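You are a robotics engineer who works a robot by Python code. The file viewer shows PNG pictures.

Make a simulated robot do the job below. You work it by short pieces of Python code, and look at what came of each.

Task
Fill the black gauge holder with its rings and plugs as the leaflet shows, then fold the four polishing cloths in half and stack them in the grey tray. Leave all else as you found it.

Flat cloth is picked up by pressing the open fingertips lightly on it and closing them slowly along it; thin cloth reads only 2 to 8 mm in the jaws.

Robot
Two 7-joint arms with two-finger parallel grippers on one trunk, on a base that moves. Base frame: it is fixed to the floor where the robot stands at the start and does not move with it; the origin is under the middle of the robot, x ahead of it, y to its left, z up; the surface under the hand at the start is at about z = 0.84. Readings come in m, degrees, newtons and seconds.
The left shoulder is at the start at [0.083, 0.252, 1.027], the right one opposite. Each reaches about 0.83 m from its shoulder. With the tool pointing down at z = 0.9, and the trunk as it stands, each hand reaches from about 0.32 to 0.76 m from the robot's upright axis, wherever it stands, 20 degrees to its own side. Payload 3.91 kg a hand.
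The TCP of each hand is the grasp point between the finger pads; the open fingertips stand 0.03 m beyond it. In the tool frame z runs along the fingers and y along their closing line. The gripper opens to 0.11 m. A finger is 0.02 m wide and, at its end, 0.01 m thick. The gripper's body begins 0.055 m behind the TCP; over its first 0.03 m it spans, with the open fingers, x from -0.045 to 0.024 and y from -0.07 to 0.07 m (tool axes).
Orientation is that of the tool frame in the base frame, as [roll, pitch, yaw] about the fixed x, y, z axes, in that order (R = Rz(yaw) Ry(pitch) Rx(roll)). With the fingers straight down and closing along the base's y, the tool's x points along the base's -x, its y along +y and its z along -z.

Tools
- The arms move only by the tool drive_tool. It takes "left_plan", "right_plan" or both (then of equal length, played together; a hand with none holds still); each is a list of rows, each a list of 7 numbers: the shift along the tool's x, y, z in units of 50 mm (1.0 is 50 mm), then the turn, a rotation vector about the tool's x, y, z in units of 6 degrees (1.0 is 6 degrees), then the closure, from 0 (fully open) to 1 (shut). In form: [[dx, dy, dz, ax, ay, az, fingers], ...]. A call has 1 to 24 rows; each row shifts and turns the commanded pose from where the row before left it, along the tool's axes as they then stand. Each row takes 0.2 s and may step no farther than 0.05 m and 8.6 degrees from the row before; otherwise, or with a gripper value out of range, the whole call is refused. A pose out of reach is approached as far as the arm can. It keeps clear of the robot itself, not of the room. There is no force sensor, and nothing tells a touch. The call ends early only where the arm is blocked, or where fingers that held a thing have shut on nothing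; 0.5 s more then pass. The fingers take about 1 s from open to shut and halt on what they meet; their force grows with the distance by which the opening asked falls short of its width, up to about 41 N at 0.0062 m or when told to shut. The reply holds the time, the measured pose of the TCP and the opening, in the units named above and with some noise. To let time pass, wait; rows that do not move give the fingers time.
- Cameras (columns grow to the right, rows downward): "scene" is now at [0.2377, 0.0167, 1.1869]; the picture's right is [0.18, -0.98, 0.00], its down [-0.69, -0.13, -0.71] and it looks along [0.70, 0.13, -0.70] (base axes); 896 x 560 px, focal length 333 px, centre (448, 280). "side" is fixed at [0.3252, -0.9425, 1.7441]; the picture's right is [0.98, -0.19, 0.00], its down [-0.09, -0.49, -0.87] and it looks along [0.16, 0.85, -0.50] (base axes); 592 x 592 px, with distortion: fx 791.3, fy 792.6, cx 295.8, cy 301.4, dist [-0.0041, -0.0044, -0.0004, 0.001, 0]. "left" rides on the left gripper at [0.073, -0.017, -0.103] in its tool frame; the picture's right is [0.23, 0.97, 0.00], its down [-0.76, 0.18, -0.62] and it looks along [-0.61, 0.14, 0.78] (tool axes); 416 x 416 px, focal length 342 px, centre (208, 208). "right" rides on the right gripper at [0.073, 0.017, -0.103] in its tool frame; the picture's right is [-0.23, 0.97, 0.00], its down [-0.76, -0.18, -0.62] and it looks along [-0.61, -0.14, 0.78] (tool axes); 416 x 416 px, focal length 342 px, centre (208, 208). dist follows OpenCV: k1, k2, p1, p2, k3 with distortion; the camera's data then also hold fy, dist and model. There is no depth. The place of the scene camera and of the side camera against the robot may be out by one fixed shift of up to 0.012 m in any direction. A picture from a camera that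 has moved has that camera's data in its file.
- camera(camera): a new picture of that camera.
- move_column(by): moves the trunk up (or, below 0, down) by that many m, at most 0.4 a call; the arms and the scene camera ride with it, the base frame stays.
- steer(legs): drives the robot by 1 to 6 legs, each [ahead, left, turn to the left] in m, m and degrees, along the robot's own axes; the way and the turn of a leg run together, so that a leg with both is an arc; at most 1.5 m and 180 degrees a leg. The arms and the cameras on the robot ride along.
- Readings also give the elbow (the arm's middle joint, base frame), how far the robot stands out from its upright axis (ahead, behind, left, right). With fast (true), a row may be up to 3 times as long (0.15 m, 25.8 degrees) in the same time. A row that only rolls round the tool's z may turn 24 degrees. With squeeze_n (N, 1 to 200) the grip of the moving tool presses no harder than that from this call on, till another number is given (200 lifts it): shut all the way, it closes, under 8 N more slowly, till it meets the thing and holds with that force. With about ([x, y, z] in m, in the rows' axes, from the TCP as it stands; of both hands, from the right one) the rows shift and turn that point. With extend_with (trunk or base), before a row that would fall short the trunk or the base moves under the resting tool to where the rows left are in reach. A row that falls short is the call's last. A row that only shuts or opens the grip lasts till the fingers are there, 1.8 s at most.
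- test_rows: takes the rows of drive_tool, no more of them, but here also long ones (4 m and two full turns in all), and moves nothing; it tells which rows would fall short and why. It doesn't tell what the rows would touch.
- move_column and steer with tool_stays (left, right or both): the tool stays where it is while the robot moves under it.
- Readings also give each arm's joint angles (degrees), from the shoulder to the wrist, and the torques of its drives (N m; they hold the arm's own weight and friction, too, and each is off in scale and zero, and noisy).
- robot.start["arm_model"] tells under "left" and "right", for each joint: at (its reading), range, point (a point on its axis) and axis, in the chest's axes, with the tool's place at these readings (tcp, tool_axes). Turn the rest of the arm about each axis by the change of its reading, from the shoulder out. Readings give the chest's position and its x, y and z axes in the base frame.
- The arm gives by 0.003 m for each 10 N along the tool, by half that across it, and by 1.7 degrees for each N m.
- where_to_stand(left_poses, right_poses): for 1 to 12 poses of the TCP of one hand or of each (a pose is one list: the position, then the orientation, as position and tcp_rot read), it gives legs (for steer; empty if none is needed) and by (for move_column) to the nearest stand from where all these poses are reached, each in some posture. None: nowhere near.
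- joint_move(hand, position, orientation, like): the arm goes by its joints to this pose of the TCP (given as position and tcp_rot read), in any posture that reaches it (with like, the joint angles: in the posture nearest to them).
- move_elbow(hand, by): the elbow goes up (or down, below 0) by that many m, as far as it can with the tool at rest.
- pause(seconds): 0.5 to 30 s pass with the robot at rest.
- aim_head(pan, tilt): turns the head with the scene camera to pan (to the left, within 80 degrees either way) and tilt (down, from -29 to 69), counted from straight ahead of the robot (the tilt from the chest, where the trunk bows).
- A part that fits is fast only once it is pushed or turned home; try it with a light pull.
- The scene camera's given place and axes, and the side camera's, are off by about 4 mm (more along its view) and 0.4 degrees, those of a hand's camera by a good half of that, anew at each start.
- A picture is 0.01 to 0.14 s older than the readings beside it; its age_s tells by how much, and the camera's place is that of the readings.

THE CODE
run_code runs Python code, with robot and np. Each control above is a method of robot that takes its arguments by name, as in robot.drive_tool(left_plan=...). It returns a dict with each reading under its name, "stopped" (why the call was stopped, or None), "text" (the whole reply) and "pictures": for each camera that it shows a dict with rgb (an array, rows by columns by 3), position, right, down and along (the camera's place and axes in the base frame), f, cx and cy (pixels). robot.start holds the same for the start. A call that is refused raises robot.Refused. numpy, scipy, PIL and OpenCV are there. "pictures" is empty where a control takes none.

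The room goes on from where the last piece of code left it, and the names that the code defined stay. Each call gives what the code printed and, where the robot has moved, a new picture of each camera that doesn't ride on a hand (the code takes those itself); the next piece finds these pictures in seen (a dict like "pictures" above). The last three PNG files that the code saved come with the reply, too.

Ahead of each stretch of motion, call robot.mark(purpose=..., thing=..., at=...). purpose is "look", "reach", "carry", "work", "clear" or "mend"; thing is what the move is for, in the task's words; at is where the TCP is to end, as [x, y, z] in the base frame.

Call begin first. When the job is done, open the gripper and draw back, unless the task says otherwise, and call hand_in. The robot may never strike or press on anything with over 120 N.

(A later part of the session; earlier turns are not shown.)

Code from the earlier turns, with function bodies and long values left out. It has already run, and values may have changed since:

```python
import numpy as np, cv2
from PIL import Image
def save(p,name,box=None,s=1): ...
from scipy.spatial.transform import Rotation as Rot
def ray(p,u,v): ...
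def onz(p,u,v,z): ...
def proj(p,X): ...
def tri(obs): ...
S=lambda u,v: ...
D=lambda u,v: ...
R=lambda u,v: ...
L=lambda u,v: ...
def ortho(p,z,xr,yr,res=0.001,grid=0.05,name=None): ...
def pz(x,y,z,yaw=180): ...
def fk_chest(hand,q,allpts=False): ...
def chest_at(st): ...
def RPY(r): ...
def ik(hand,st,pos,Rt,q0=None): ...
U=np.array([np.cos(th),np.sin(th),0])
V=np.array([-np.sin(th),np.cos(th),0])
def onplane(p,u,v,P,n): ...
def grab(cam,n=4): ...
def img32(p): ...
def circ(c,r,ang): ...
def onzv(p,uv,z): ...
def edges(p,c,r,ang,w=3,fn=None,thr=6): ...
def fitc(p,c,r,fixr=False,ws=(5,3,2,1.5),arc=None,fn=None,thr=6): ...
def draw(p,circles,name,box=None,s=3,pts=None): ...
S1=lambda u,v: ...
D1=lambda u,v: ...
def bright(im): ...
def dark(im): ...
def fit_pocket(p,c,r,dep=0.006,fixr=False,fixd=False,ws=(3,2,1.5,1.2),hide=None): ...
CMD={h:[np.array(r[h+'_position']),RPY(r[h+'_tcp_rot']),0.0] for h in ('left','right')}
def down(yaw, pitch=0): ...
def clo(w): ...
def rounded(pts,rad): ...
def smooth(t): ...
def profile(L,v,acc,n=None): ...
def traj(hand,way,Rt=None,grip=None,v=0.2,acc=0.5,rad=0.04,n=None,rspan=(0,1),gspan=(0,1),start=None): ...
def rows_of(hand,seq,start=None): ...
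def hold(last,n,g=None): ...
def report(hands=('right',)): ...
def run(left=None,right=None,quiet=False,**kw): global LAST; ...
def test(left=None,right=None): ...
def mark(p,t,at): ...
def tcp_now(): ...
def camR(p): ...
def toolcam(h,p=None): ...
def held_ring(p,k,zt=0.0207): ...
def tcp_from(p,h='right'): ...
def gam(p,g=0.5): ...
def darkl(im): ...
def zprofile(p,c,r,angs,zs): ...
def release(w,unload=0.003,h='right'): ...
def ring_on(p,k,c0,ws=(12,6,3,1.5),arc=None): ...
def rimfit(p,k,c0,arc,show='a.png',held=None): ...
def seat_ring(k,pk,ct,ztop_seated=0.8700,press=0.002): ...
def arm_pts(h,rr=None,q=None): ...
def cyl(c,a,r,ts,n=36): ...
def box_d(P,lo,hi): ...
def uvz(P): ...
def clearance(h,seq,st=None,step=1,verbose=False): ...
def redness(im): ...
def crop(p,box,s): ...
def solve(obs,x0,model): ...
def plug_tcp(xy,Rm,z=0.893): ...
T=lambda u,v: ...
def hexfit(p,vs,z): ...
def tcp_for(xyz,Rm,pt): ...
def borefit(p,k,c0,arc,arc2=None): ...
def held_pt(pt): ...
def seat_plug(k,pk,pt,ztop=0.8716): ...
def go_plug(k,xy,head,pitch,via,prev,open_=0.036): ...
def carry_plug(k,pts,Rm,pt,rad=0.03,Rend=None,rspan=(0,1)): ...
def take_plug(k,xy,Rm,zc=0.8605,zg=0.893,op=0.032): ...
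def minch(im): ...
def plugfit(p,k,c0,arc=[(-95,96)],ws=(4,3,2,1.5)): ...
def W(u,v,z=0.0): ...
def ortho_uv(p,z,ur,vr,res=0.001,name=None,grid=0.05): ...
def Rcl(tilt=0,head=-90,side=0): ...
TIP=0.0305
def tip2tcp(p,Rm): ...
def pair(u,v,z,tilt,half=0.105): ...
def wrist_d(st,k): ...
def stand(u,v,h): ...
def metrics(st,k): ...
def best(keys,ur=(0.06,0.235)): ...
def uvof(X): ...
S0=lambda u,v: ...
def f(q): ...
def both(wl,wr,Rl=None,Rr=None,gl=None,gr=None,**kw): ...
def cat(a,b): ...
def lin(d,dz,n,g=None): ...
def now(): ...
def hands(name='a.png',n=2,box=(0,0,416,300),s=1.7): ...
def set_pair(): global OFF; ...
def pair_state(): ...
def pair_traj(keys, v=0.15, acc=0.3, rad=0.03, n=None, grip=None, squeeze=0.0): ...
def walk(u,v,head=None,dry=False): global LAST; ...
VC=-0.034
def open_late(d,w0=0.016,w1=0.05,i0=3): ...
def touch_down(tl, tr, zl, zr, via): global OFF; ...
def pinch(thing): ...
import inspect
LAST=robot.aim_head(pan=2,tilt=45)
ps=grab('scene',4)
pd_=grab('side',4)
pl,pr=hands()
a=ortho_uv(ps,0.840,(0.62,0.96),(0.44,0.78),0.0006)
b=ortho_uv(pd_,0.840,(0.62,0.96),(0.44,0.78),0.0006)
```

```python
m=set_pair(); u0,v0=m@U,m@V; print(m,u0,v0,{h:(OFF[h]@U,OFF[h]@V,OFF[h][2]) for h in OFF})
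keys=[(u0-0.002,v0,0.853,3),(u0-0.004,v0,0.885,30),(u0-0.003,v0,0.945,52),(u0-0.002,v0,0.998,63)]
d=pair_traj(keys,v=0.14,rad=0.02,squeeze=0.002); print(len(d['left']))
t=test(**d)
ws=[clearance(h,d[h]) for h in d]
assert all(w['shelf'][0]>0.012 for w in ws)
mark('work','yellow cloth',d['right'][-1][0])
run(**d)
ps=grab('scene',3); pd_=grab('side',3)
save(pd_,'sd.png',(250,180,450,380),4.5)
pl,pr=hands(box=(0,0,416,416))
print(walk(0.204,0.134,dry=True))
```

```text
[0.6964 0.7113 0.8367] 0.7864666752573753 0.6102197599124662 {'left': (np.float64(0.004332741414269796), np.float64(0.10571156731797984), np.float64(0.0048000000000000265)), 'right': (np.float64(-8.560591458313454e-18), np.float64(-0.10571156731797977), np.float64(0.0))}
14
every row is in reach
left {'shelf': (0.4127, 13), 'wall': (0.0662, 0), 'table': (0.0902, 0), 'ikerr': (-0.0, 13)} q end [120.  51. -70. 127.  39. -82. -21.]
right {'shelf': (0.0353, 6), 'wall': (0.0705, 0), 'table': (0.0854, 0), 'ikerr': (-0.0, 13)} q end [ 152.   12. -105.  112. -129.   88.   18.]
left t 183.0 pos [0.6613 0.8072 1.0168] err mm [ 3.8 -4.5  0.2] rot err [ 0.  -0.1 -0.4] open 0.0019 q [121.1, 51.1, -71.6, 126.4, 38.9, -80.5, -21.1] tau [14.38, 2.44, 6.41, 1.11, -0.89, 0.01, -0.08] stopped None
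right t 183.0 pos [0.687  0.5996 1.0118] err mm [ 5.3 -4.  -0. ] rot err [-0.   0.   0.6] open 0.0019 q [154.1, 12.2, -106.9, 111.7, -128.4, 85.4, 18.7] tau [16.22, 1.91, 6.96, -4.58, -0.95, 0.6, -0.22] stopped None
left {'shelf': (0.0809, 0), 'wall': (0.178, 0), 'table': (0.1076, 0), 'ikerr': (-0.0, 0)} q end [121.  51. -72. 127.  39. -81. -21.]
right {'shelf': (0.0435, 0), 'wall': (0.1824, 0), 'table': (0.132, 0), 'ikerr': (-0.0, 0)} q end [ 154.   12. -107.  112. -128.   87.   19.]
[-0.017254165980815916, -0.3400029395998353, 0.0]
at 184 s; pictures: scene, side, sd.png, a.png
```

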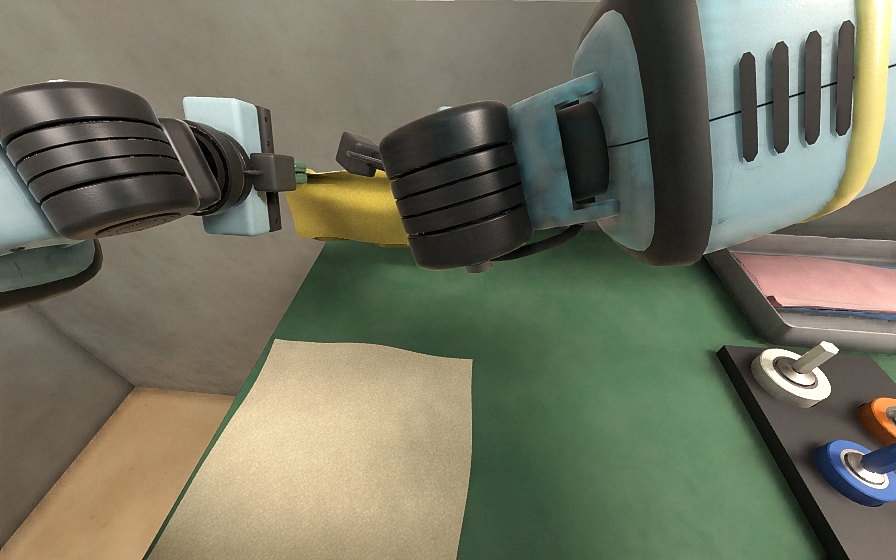

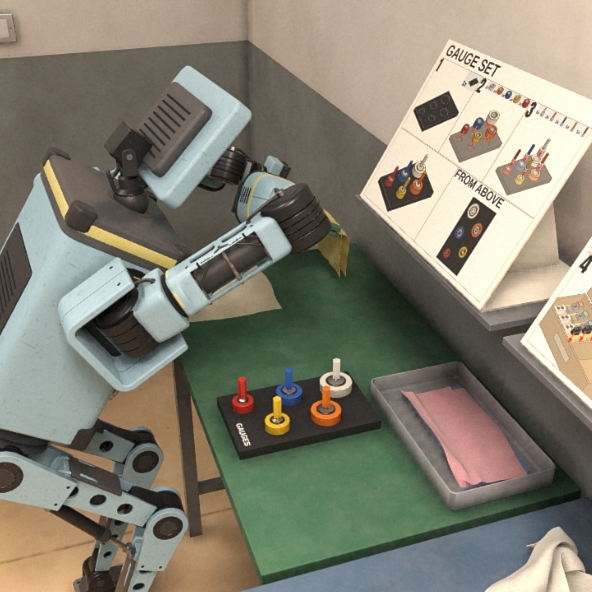

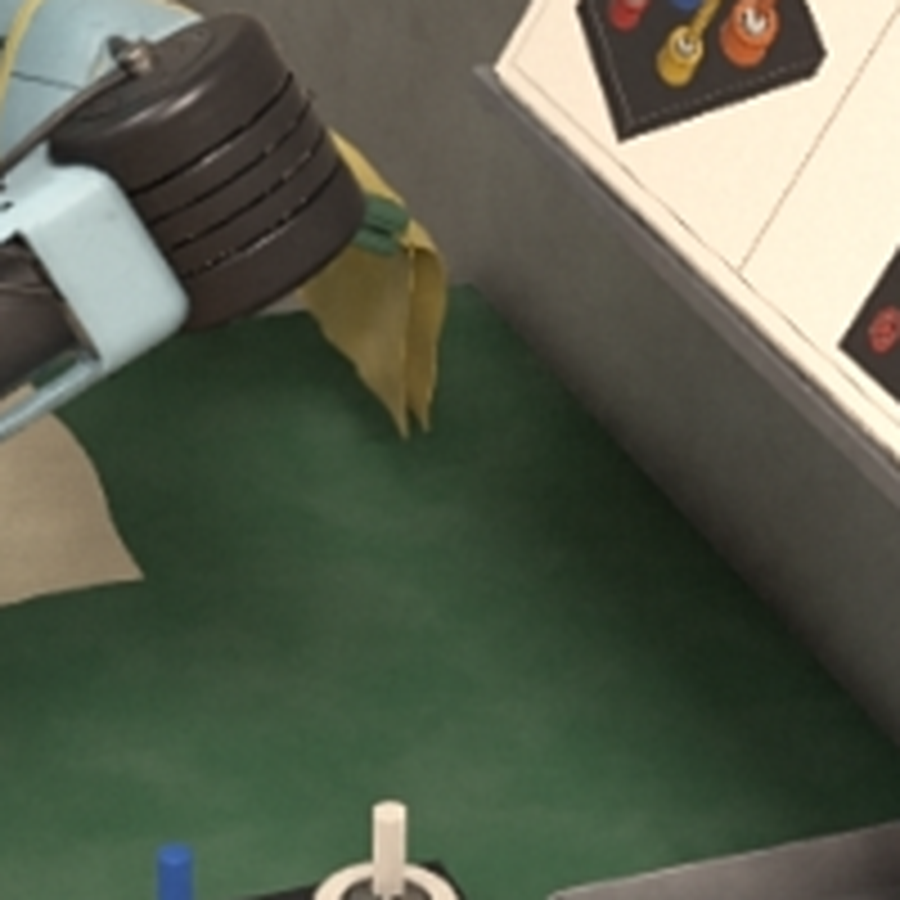

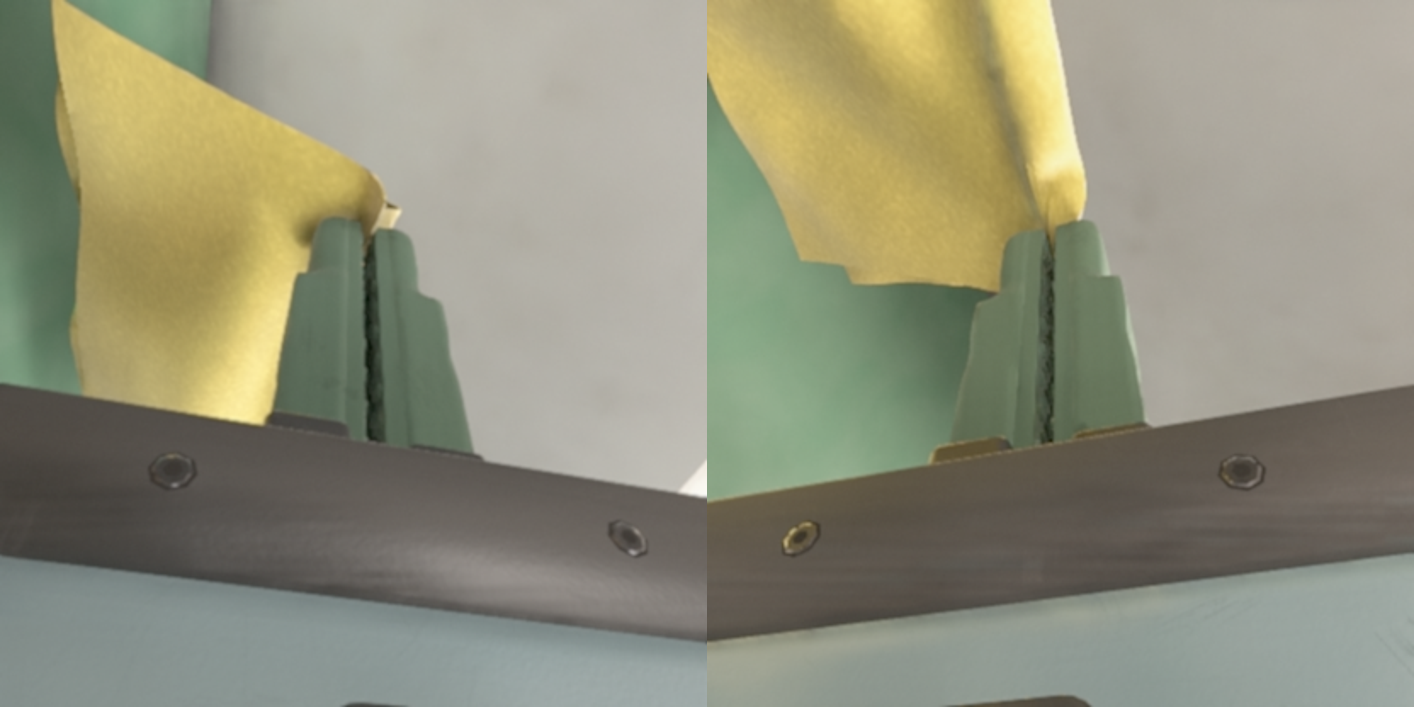

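```python
mark('carry','yellow cloth',W(0.835,-0.14,0.976))
walk(0.204,0.134)
def resync(e0=np.array([0.0025,-0.0013,0])):
    e=np.mean([np.array(LAST[h+'_position'])-CMD[h][0] for h in CMD],0)-e0; e[2]=0
    for h in CMD: CMD[h][0]=CMD[h][0]+e
    print('resync',(e*1000).round(1))
resync(); m=set_pair(); print(uvof(m),m[2])
d=pair_traj([(0.83,0.03,0.998,65),(0.850,VC,0.990,65),(0.857,VC,0.972,61)],v=0.15,rad=0.02); print(len(d['left']))
t=test(**d)
ws=[clearance(h,d[h]) for h in d]
assert all(w['shelf'][0]>0.012 for w in ws) and 'every row' in t and LAST['stopped'] is None
run(**d)
ps=grab('scene',3); pd_=grab('side',3)
save(pd_,'sd.png',(330,280,592,530),3.5)
pl,pr=hands(box=(0,0,416,416))
```

```text
leg [-0.017 -0.34   0.   ] now [0.2077 0.1291] 12.3 None
left t 187.8 pos [0.7151 0.4692 1.0164] err mm [ 2.2 -5.6 -0.2] rot err [ 0.1 -0.1 -0.8] open 0.0019 q [121.1, 51.1, -71.6, 126.4, 38.9, -80.5, -21.1] tau [14.66, 1.85, 6.5, 1.08, -0.85, -0.11, -0.14] stopped None
right t 187.8 pos [0.7401 0.2617 1.0117] err mm [ 1.6 -5.2 -0.1] rot err [-0.   0.   0.2] open 0.0019 q [154.1, 12.3, -106.9, 111.8, -128.4, 85.4, 18.7] tau [15.66, 3.3, 7.18, -4.07, -0.85, 0.48, -0.2] stopped None
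resync [-0.6 -4.1  0. ]
[0.7939 0.2651] 0.9979999999999999
14
every row is in reach
left {'shelf': (0.034, 4), 'wall': (0.1104, 13), 'table': (0.1078, 0), 'ikerr': (-0.0, 13)} q end [124.  -3. -80.  86.  29. -89. -11.]
right {'shelf': (0.0391, 5), 'wall': (0.1133, 13), 'table': (0.1099, 13), 'ikerr': (-0.0, 13)} q end [ 160.   63. -122.  123. -138.   59.   -8.]
left t 191.1 pos [0.8142 0.1802 0.9905] err mm [-1.7 -2.9 -1.1] rot err [ 0.  -0.1 -0.9] open 0.0019 q [123.6, -2.0, -79.9, 86.0, 28.3, -88.7, -12.3] tau [18.12, 2.61, 6.4, 2.12, -0.92, -0.22, -0.09] stopped None
right t 191.1 pos [ 0.8448 -0.0252  0.9866] err mm [ 3.3 -0.4 -0.2] rot err [ 0.  -0.2  0.3] open 0.0019 q [149.5, 63.4, -110.5, 121.2, -138.3, 61.4, -12.5] tau [12.76, -2.12, 8.27, -2.53, -0.86, -0.04, -0.18] stopped None
at 192 s; pictures: scene, side, sd.png, a.png
```

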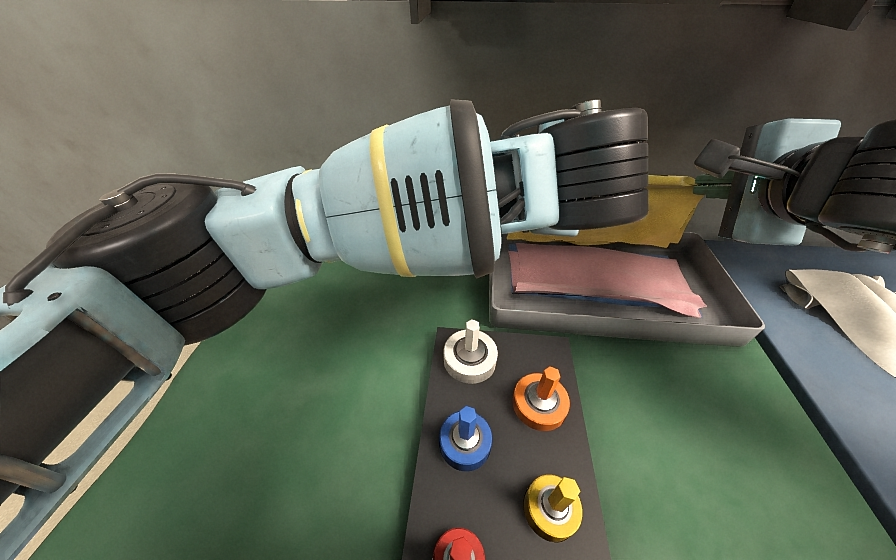

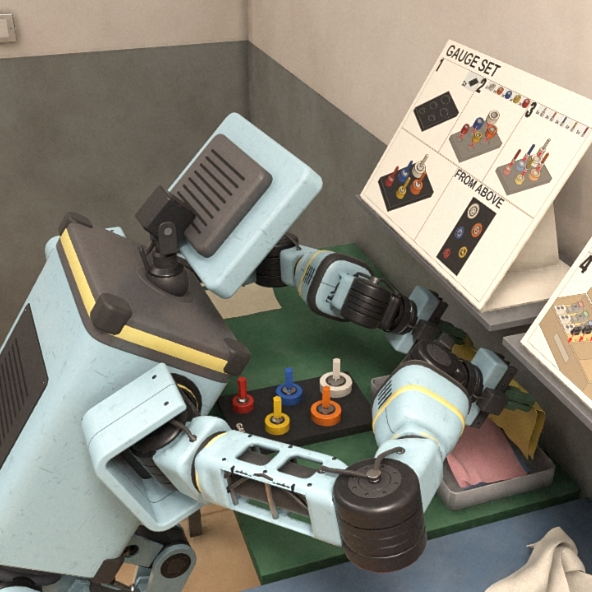

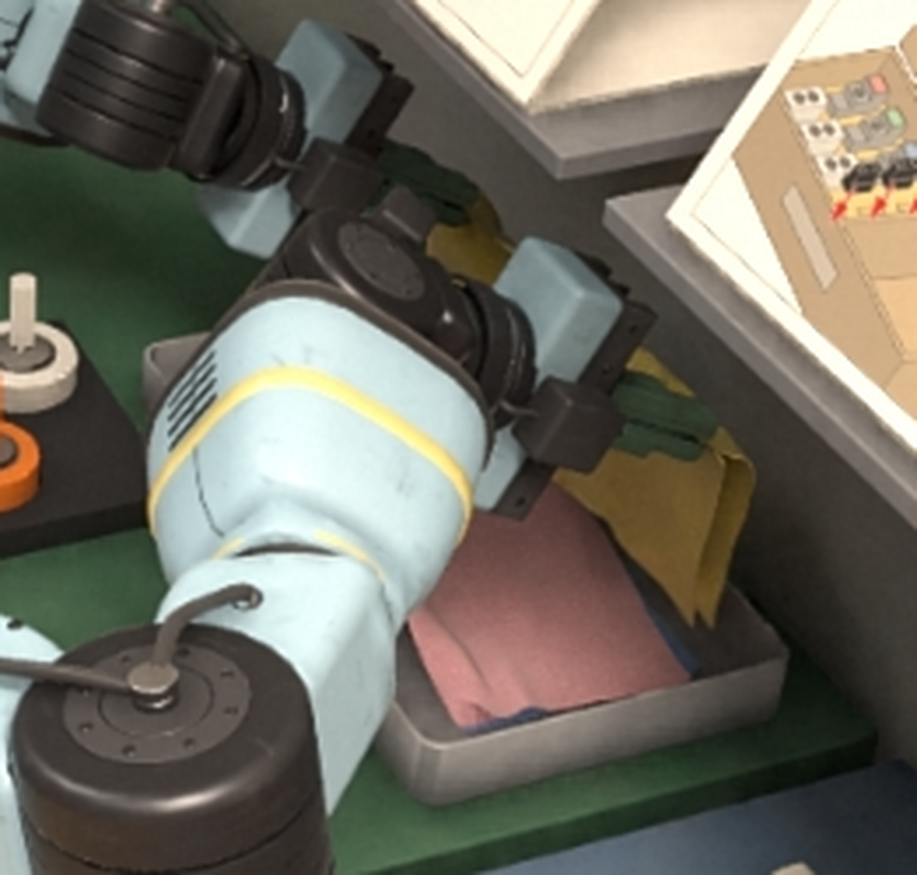

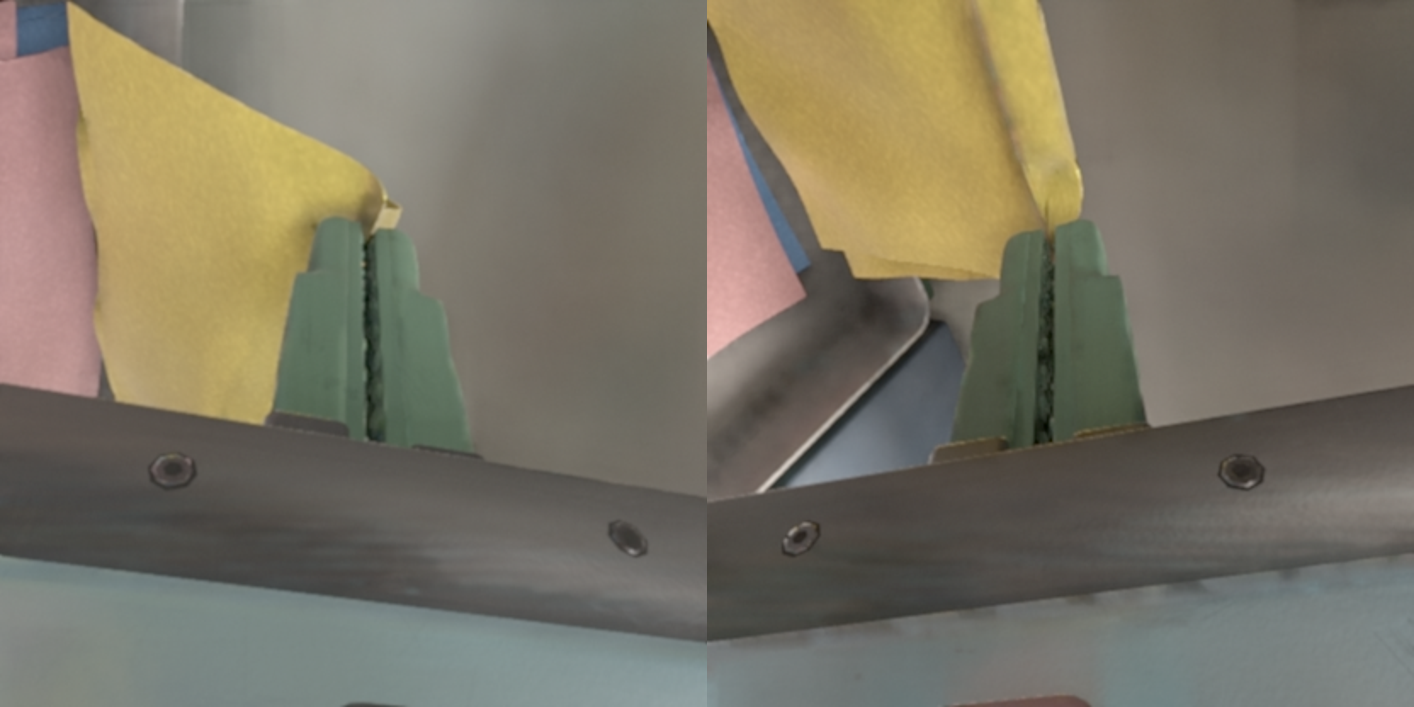

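```python
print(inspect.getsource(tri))
for a_,b_ in (((528.6,459.1),(66,146)),((533.4,459.4),(87,163))):
    X=tri([(pd_,a_),(pr,b_)]) if len(inspect.signature(tri).parameters)==1 else tri(pd_,a_,pr,b_)
    print(X)
```

```text
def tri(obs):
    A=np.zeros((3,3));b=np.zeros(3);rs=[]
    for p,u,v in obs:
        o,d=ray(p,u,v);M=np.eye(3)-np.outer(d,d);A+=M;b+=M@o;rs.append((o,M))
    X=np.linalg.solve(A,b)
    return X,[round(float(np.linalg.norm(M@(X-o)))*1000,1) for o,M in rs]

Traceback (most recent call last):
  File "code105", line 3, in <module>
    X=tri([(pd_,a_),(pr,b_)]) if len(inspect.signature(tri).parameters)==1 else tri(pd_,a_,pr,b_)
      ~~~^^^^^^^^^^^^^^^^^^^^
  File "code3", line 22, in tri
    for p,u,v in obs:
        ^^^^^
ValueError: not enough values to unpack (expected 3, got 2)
at 192 s; pictures: none, as the robot has not moved
```

```python
for a_,b_ in (((528.6,459.1),(66,146)),((533.4,459.4),(87,163))):
    X,e=tri([(pd_,*a_),(pr,*b_)]); print(uvof(X),X[2],e)
save(ps,'s.png',(470,150,780,350),3.5)
for h in CMD:
    Rm=RPY(LAST[h+'_tcp_rot']); tp=np.array(LAST[h+'_position'])+Rm[:,2]*TIP; print(h,uvof(tp),tp[2],Rot.from_matrix(Rm@CMD[h][1].T).as_rotvec(degrees=True).round(2))
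# left hem corner from scene + left cam
X,e=tri([(ps,508,237),(pl,41,1)]); print(uvof(X),X[2],e)
```

```text
[ 0.8742 -0.1492] 0.8590456138707255 [5.0, 5.0]
[ 0.8745 -0.1617] 0.8692902472747827 [4.1, 4.1]
left [0.8578 0.0676] 0.9757598873107225 [ 0.01 -0.1  -0.9 ]
right [ 0.8603 -0.1395] 0.9719065129398977 [ 0.03 -0.2   0.3 ]
[0.8716 0.0976] 0.862060669251375 [0.5, 0.5]
at 192 s; pictures: s.png
```

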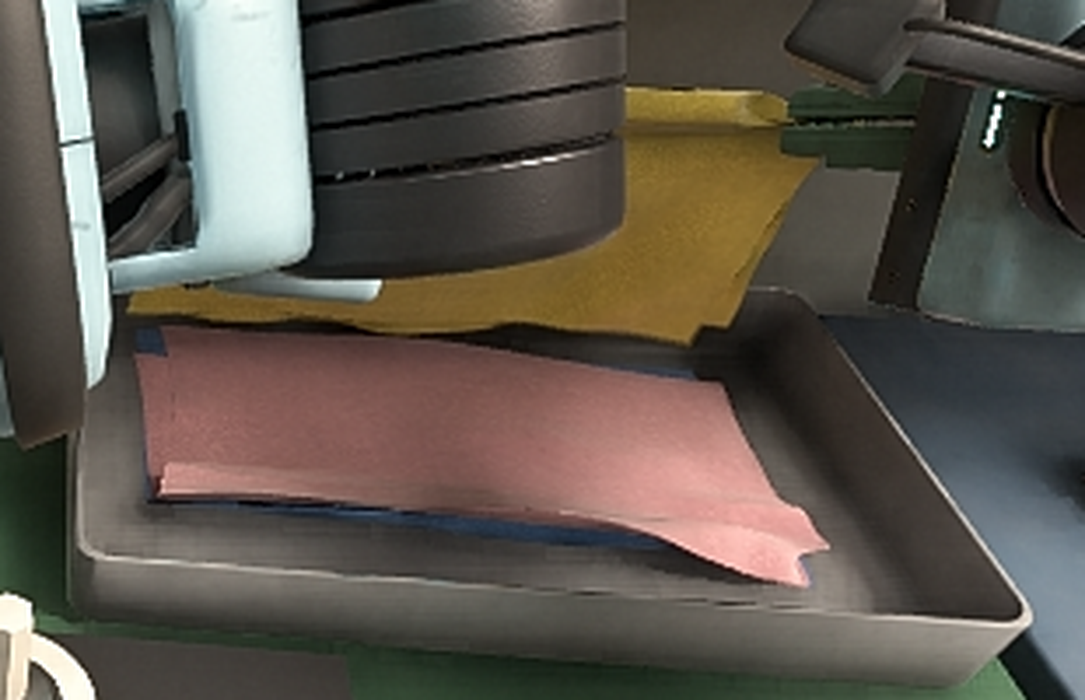

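```python
E0={'left':np.array([0.0018,-0.0015,-0.0004]),'right':np.array([0.0029,-0.0012,0.0005])}
def resync2():
    for h in CMD:
        Rm=RPY(LAST[h+'_tcp_rot']); rv=Rot.from_matrix(Rm@CMD[h][1].T).as_rotvec(); rv[:2]=0
        e=np.array(LAST[h+'_position'])-CMD[h][0]-E0[h]; e[2]=0
        CMD[h]=[CMD[h][0]+e,Rot.from_rotvec(rv).as_matrix()@CMD[h][1],CMD[h][2]]
        print(h,'resync',(e*1000).round(1),np.degrees(rv[2]).round(2))
resync2(); m=set_pair(); print(uvof(m),m[2],{h:(OFF[h]@U,OFF[h]@V,OFF[h][2]) for h in OFF})
d=pair_traj([(0.855,VC,0.950,57),(0.828,VC,0.928,49),(0.792,VC,0.899,38),(0.755,VC,0.867,28)],v=0.10,rad=0.02); print(len(d['left']))
n=len(d['left'])
for i,s_ in enumerate(d['left']): s_[0]=s_[0]+(U*0.003+V*0.001)*min(1,(i+1)/4)
t=test(**d)
ws=[clearance(h,d[h]) for h in d]
assert all(w['shelf'][0]>0.012 for w in ws)
mark('work','yellow cloth',d['right'][-1][0])
run(**d)
ps=grab('scene',3); pd_=grab('side',3)
save(pd_,'sd.png',(330,280,592,530),3.5)
pl,pr=hands(box=(0,0,416,416))
a=ortho_uv(pl,0.850,(0.70,0.92),(-0.02,0.16),0.0004,grid=0.02)
b=ortho_uv(pr,0.848,(0.70,0.92),(-0.20,-0.02),0.0004,grid=0.02)
Image.fromarray(np.hstack([a,b])).save('o.png')
```

```text
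left resync [-3.5 -1.4  0. ] -0.9
right resync [0.4 0.8 0. ] 0.3
[ 0.8575 -0.0343] 0.972 {'left': (np.float64(-0.0013132933163055654), np.float64(0.10362087976207776), np.float64(0.0048000000000002485)), 'right': (np.float64(3.7931757303707456e-17), np.float64(-0.10362087976207777), np.float64(0.0))}
11
every row is in reach
left {'shelf': (0.0539, 0), 'wall': (0.1101, 1), 'table': (0.0645, 10), 'ikerr': (-0.0, 10)} q end [ 115.   -4.  -73.   89.   51. -103.  -12.]
right {'shelf': (0.0575, 0), 'wall': (0.1103, 1), 'table': (0.0693, 10), 'ikerr': (-0.0, 10)} q end [ 150.   66. -113.  126. -107.   72.  -22.]
left t 194.4 pos [0.7274 0.1694 0.8974] err mm [ 1.5 -1.3 -1.3] rot err [ 0.2 -0.4 -0.1] open 0.0019 q [114.9, -3.3, -73.6, 88.7, 50.9, -102.2, -12.4] tau [17.44, 1.04, 5.87, 2.97, -0.39, -0.54, -0.13] stopped None
right t 194.4 pos [ 0.7551 -0.0361  0.8934] err mm [ 2.6 -0.3 -0.5] rot err [ 0.  -0.1  0.1] open 0.0015 q [147.6, 64.8, -110.9, 124.5, -107.4, 72.4, -23.2] tau [12.7, -3.84, 7.49, -2.96, -0.65, 0.18, -0.2] stopped None
at 194 s; pictures: scene, side, sd.png, a.png, o.png
```

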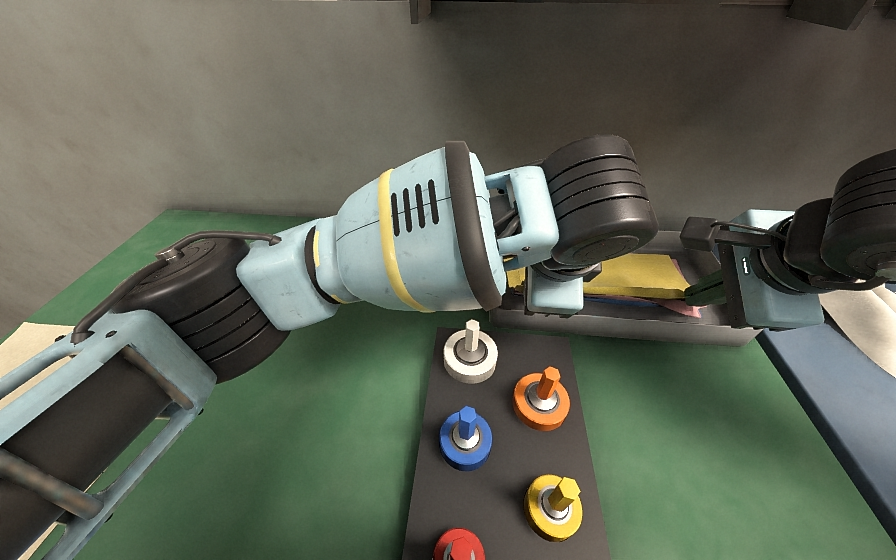

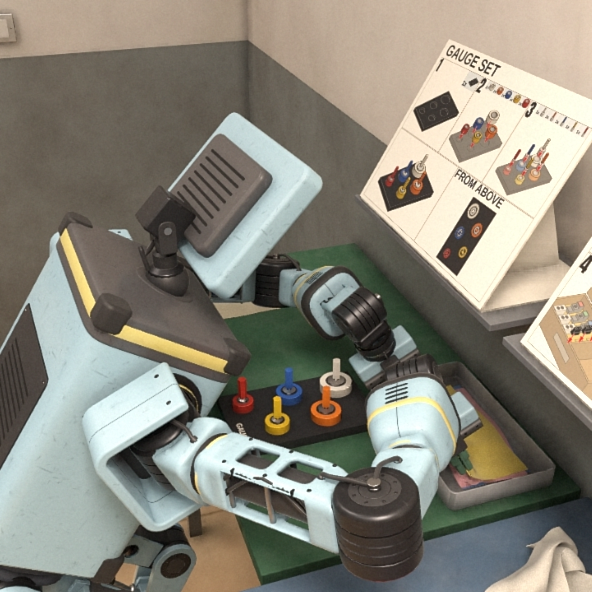

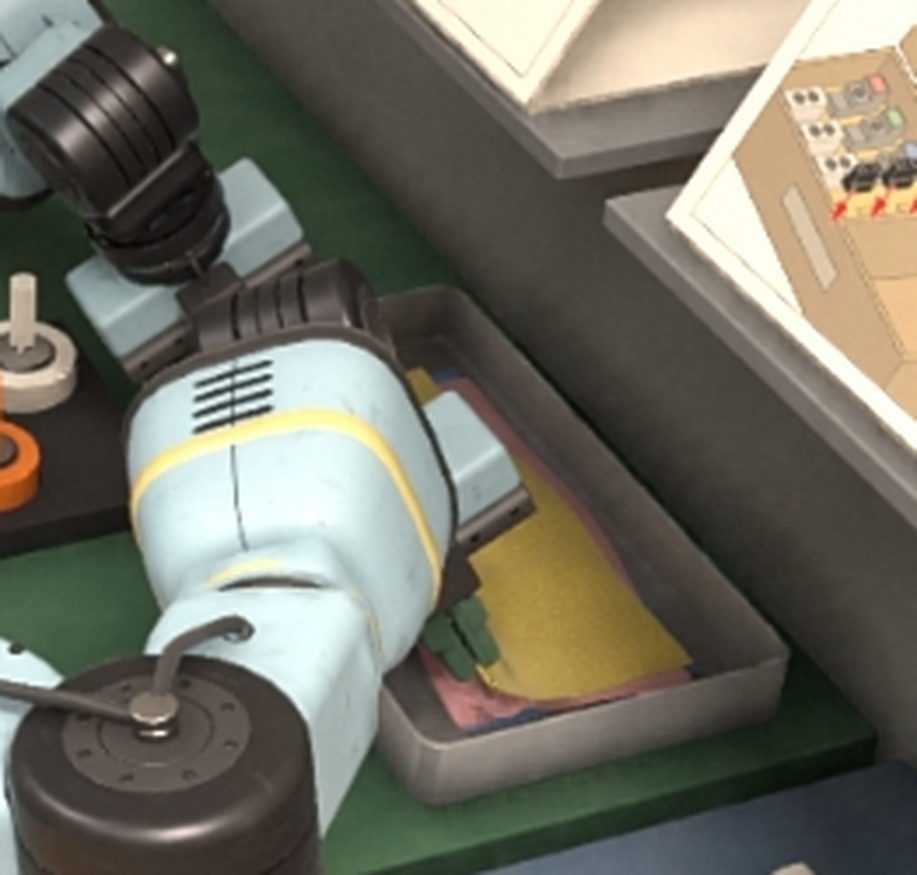

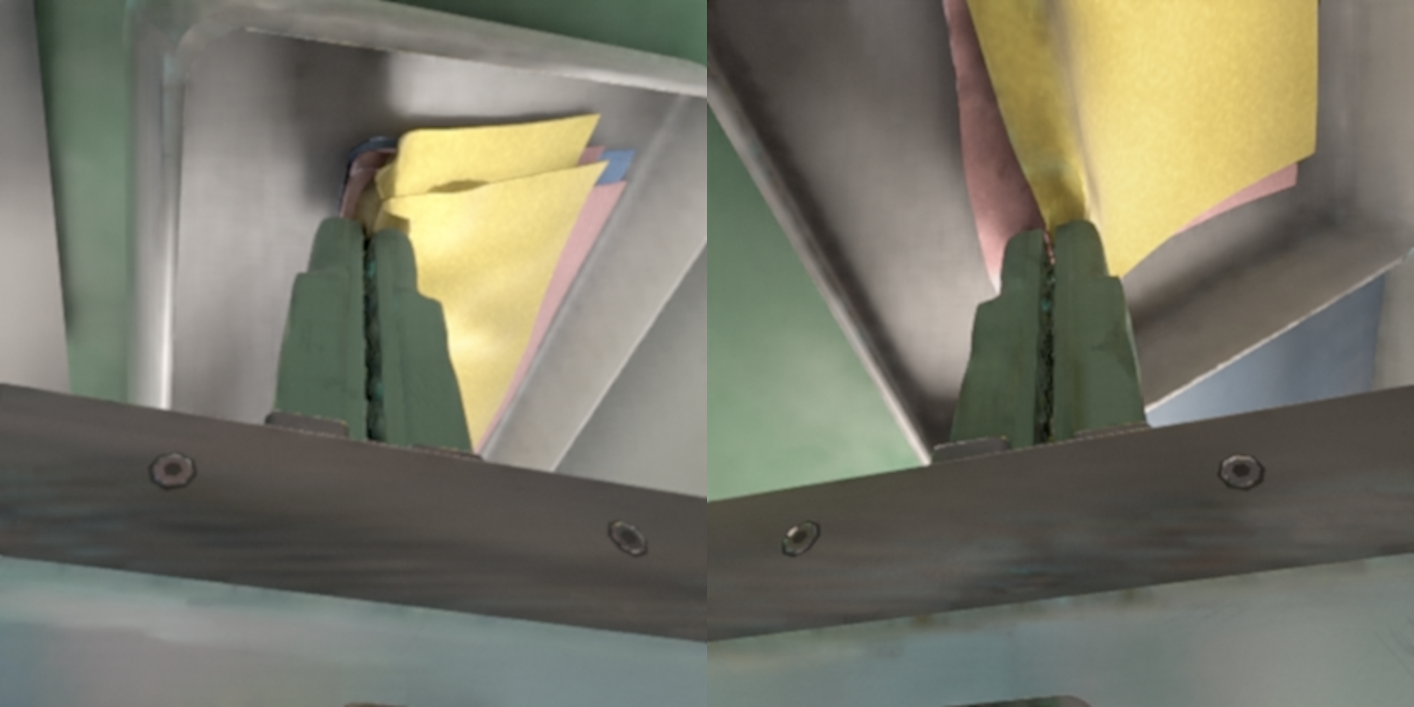

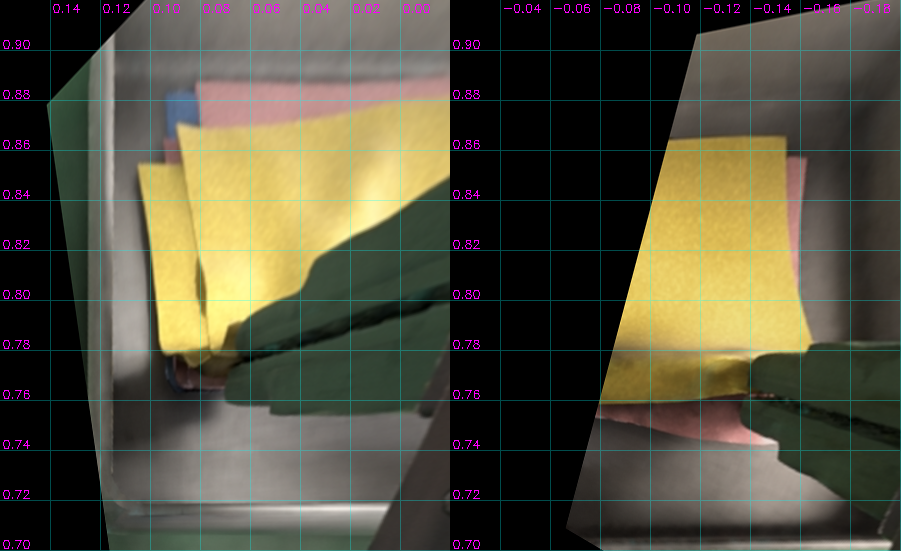

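```python
set_pair()
d0=lin(now(),0,2,clo(0.016))
d=pair_traj([(0.738,VC,0.955,28),(0.69,0.11,0.965,23),(0.605,0.27,0.96,15)],v=0.2,acc=0.4,rad=0.03)
d=open_late(d,0.016,0.044,3)
dd=cat(d0,d); t=test(**dd)
ws=[clearance(h,dd[h]) for h in dd]
assert all(w['shelf'][0]>0.012 for w in ws) and 'every row' in t
mark('clear','yellow cloth',dd['right'][-1][0])
run(**dd)
ps=grab('scene',3); pd_=grab('side',3)
save(pd_,'sd.png',(330,280,592,530),3.5)
a=ortho_uv(ps,0.848,(0.70,0.92),(-0.20,0.16),0.0004,grid=0.02,name='o2.png')
print(walk(0.12,0.47,dry=True))
```

```text
every row is in reach
left {'shelf': (0.0358, 5), 'wall': (0.1491, 1), 'table': (0.0653, 1), 'ikerr': (-0.0, 14)} q end [ 122.   49.  -54.  132.   96. -113.  -14.]
right {'shelf': (0.0434, 4), 'wall': (0.1507, 0), 'table': (0.0693, 0), 'ikerr': (-0.0, 14)} q end [158.  13. -94. 115. -73.  84.  15.]
left t 198.4 pos [0.5441 0.4503 0.9936] err mm [ 1.6 -1.6 -0.7] rot err [-0.1 -0.2  0. ] open 0.0443 q [136.8, 54.1, -72.3, 131.3, 99.5, -101.5, -15.8] tau [11.56, -0.89, 4.89, -0.96, -0.21, -0.09, -0.06] stopped None
right t 198.4 pos [0.5725 0.2448 0.9894] err mm [ 3.4 -0.6 -0.1] rot err [-0.2 -0.2  0.1] open 0.0446 q [152.8, 12.5, -89.8, 113.4, -76.6, 88.9, 14.5] tau [13.04, 3.31, 7.42, -3.27, -0.55, -0.13, -0.22] stopped None
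left {'shelf': (0.4469, 0), 'wall': (0.3623, 0), 'table': (0.1676, 0), 'ikerr': (-0.0, 0)} q end [ 137.   54.  -72.  132.  100. -102.  -16.]
right {'shelf': (0.1282, 0), 'wall': (0.3376, 0), 'table': (0.1848, 0), 'ikerr': (-0.0, 0)} q end [153.  13. -89. 115. -76.  89.  16.]
[-0.06080227144243755, 0.34685187052953315, 0.0]
at 198 s; pictures: scene, side, sd.png, o2.png
```

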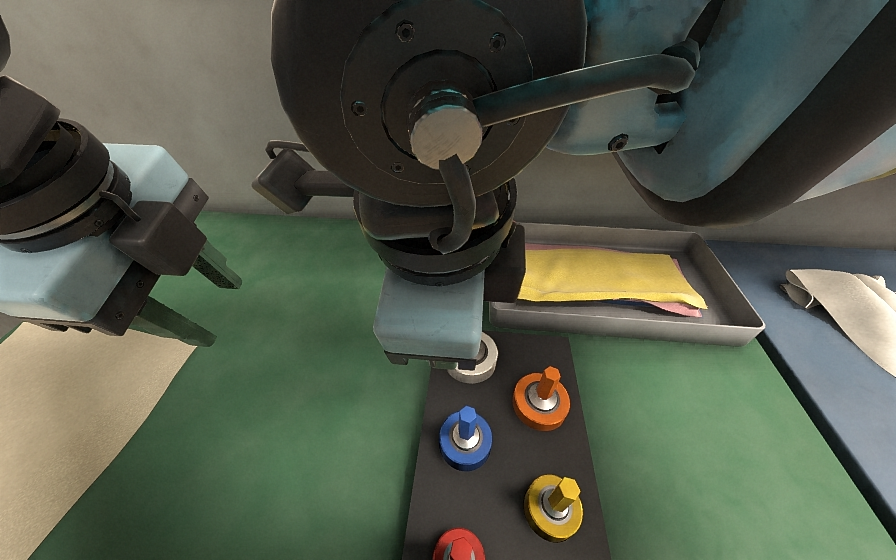

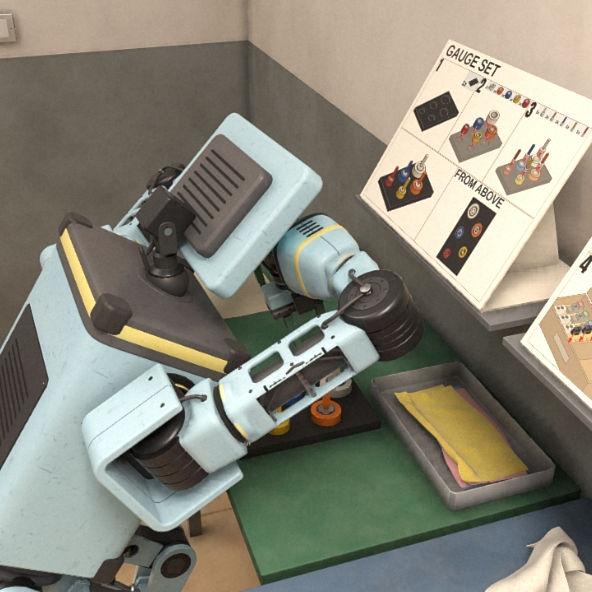

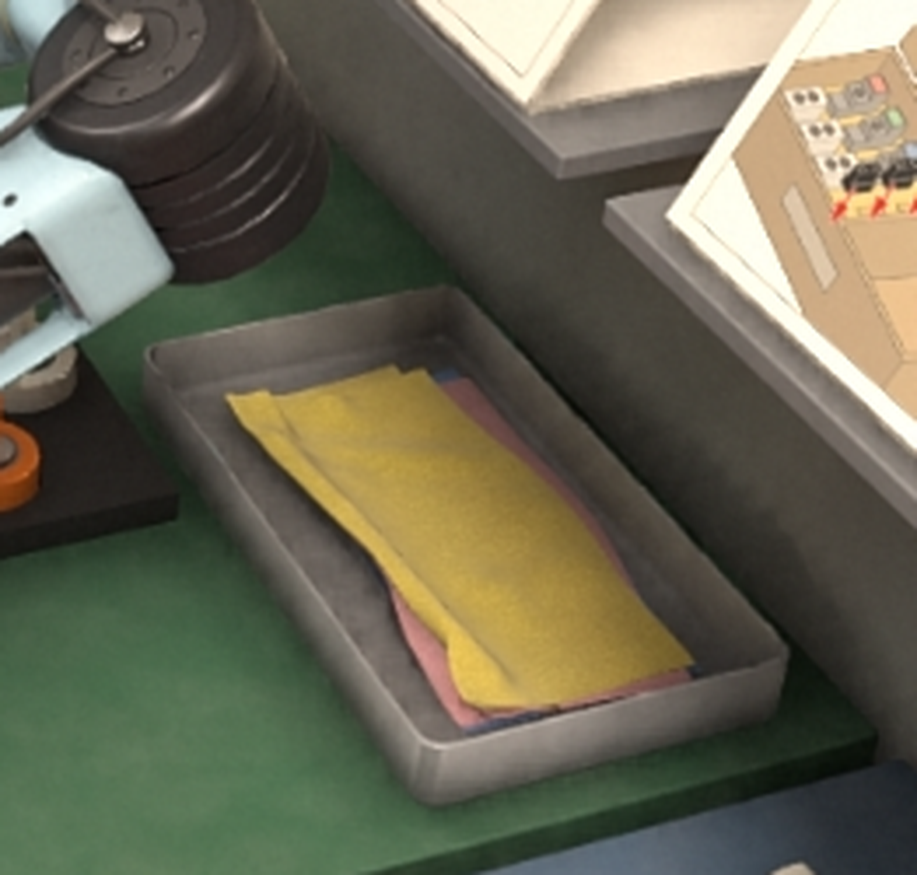

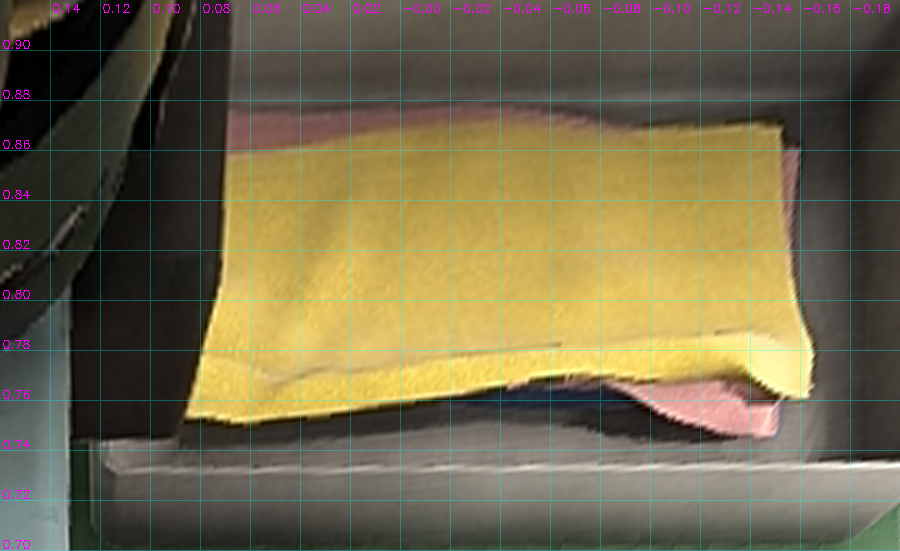

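```python
mark('reach','beige cloth',W(0.524,0.50,0.87))
walk(0.118,0.468)
resync2(); m=set_pair(); print(uvof(m),m[2])
ps=grab('scene',4); pd_=grab('side',4)
pl,pr=hands(box=(0,0,416,416))
a=ortho_uv(ps,0.840,(0.36,0.70),(0.44,0.78),0.0006)
b=ortho_uv(pd_,0.840,(0.36,0.70),(0.44,0.78),0.0006)
Image.fromarray(np.hstack([a,b])).save('o.png')
a=ortho_uv(pl,0.845,(0.36,0.70),(0.44,0.78),0.0006)
b=ortho_uv(pr,0.840,(0.36,0.70),(0.44,0.78),0.0006)
Image.fromarray(np.hstack([a,b])).save('o2.png')
```

```text
leg [-0.063  0.345  0.   ] now [0.1179 0.4696] 12.2 None
left t 202.3 pos [0.4109 0.7753 0.9933] err mm [ 3.2 -1.3 -1. ] rot err [-0.1 -0.1  0.3] open 0.0443 q [136.8, 54.1, -72.4, 131.3, 99.5, -101.6, -15.8] tau [12.31, -0.63, 5.06, -0.3, -0.13, 0.02, -0.09] stopped None
right t 202.3 pos [0.4395 0.5699 0.9892] err mm [ 5.6 -0.1 -0.3] rot err [-0.2 -0.2  0.3] open 0.0446 q [152.7, 12.6, -89.8, 113.5, -76.7, 88.9, 14.5] tau [14.33, 2.6, 6.84, -3.77, -0.4, -0.12, -0.06] stopped None
left resync [1.4 0.2 0. ] 0.3
right resync [2.7 1.1 0. ] 0.3
[0.518  0.6104] 0.96
at 202 s; pictures: scene, side, a.png, o.png, o2.png
```

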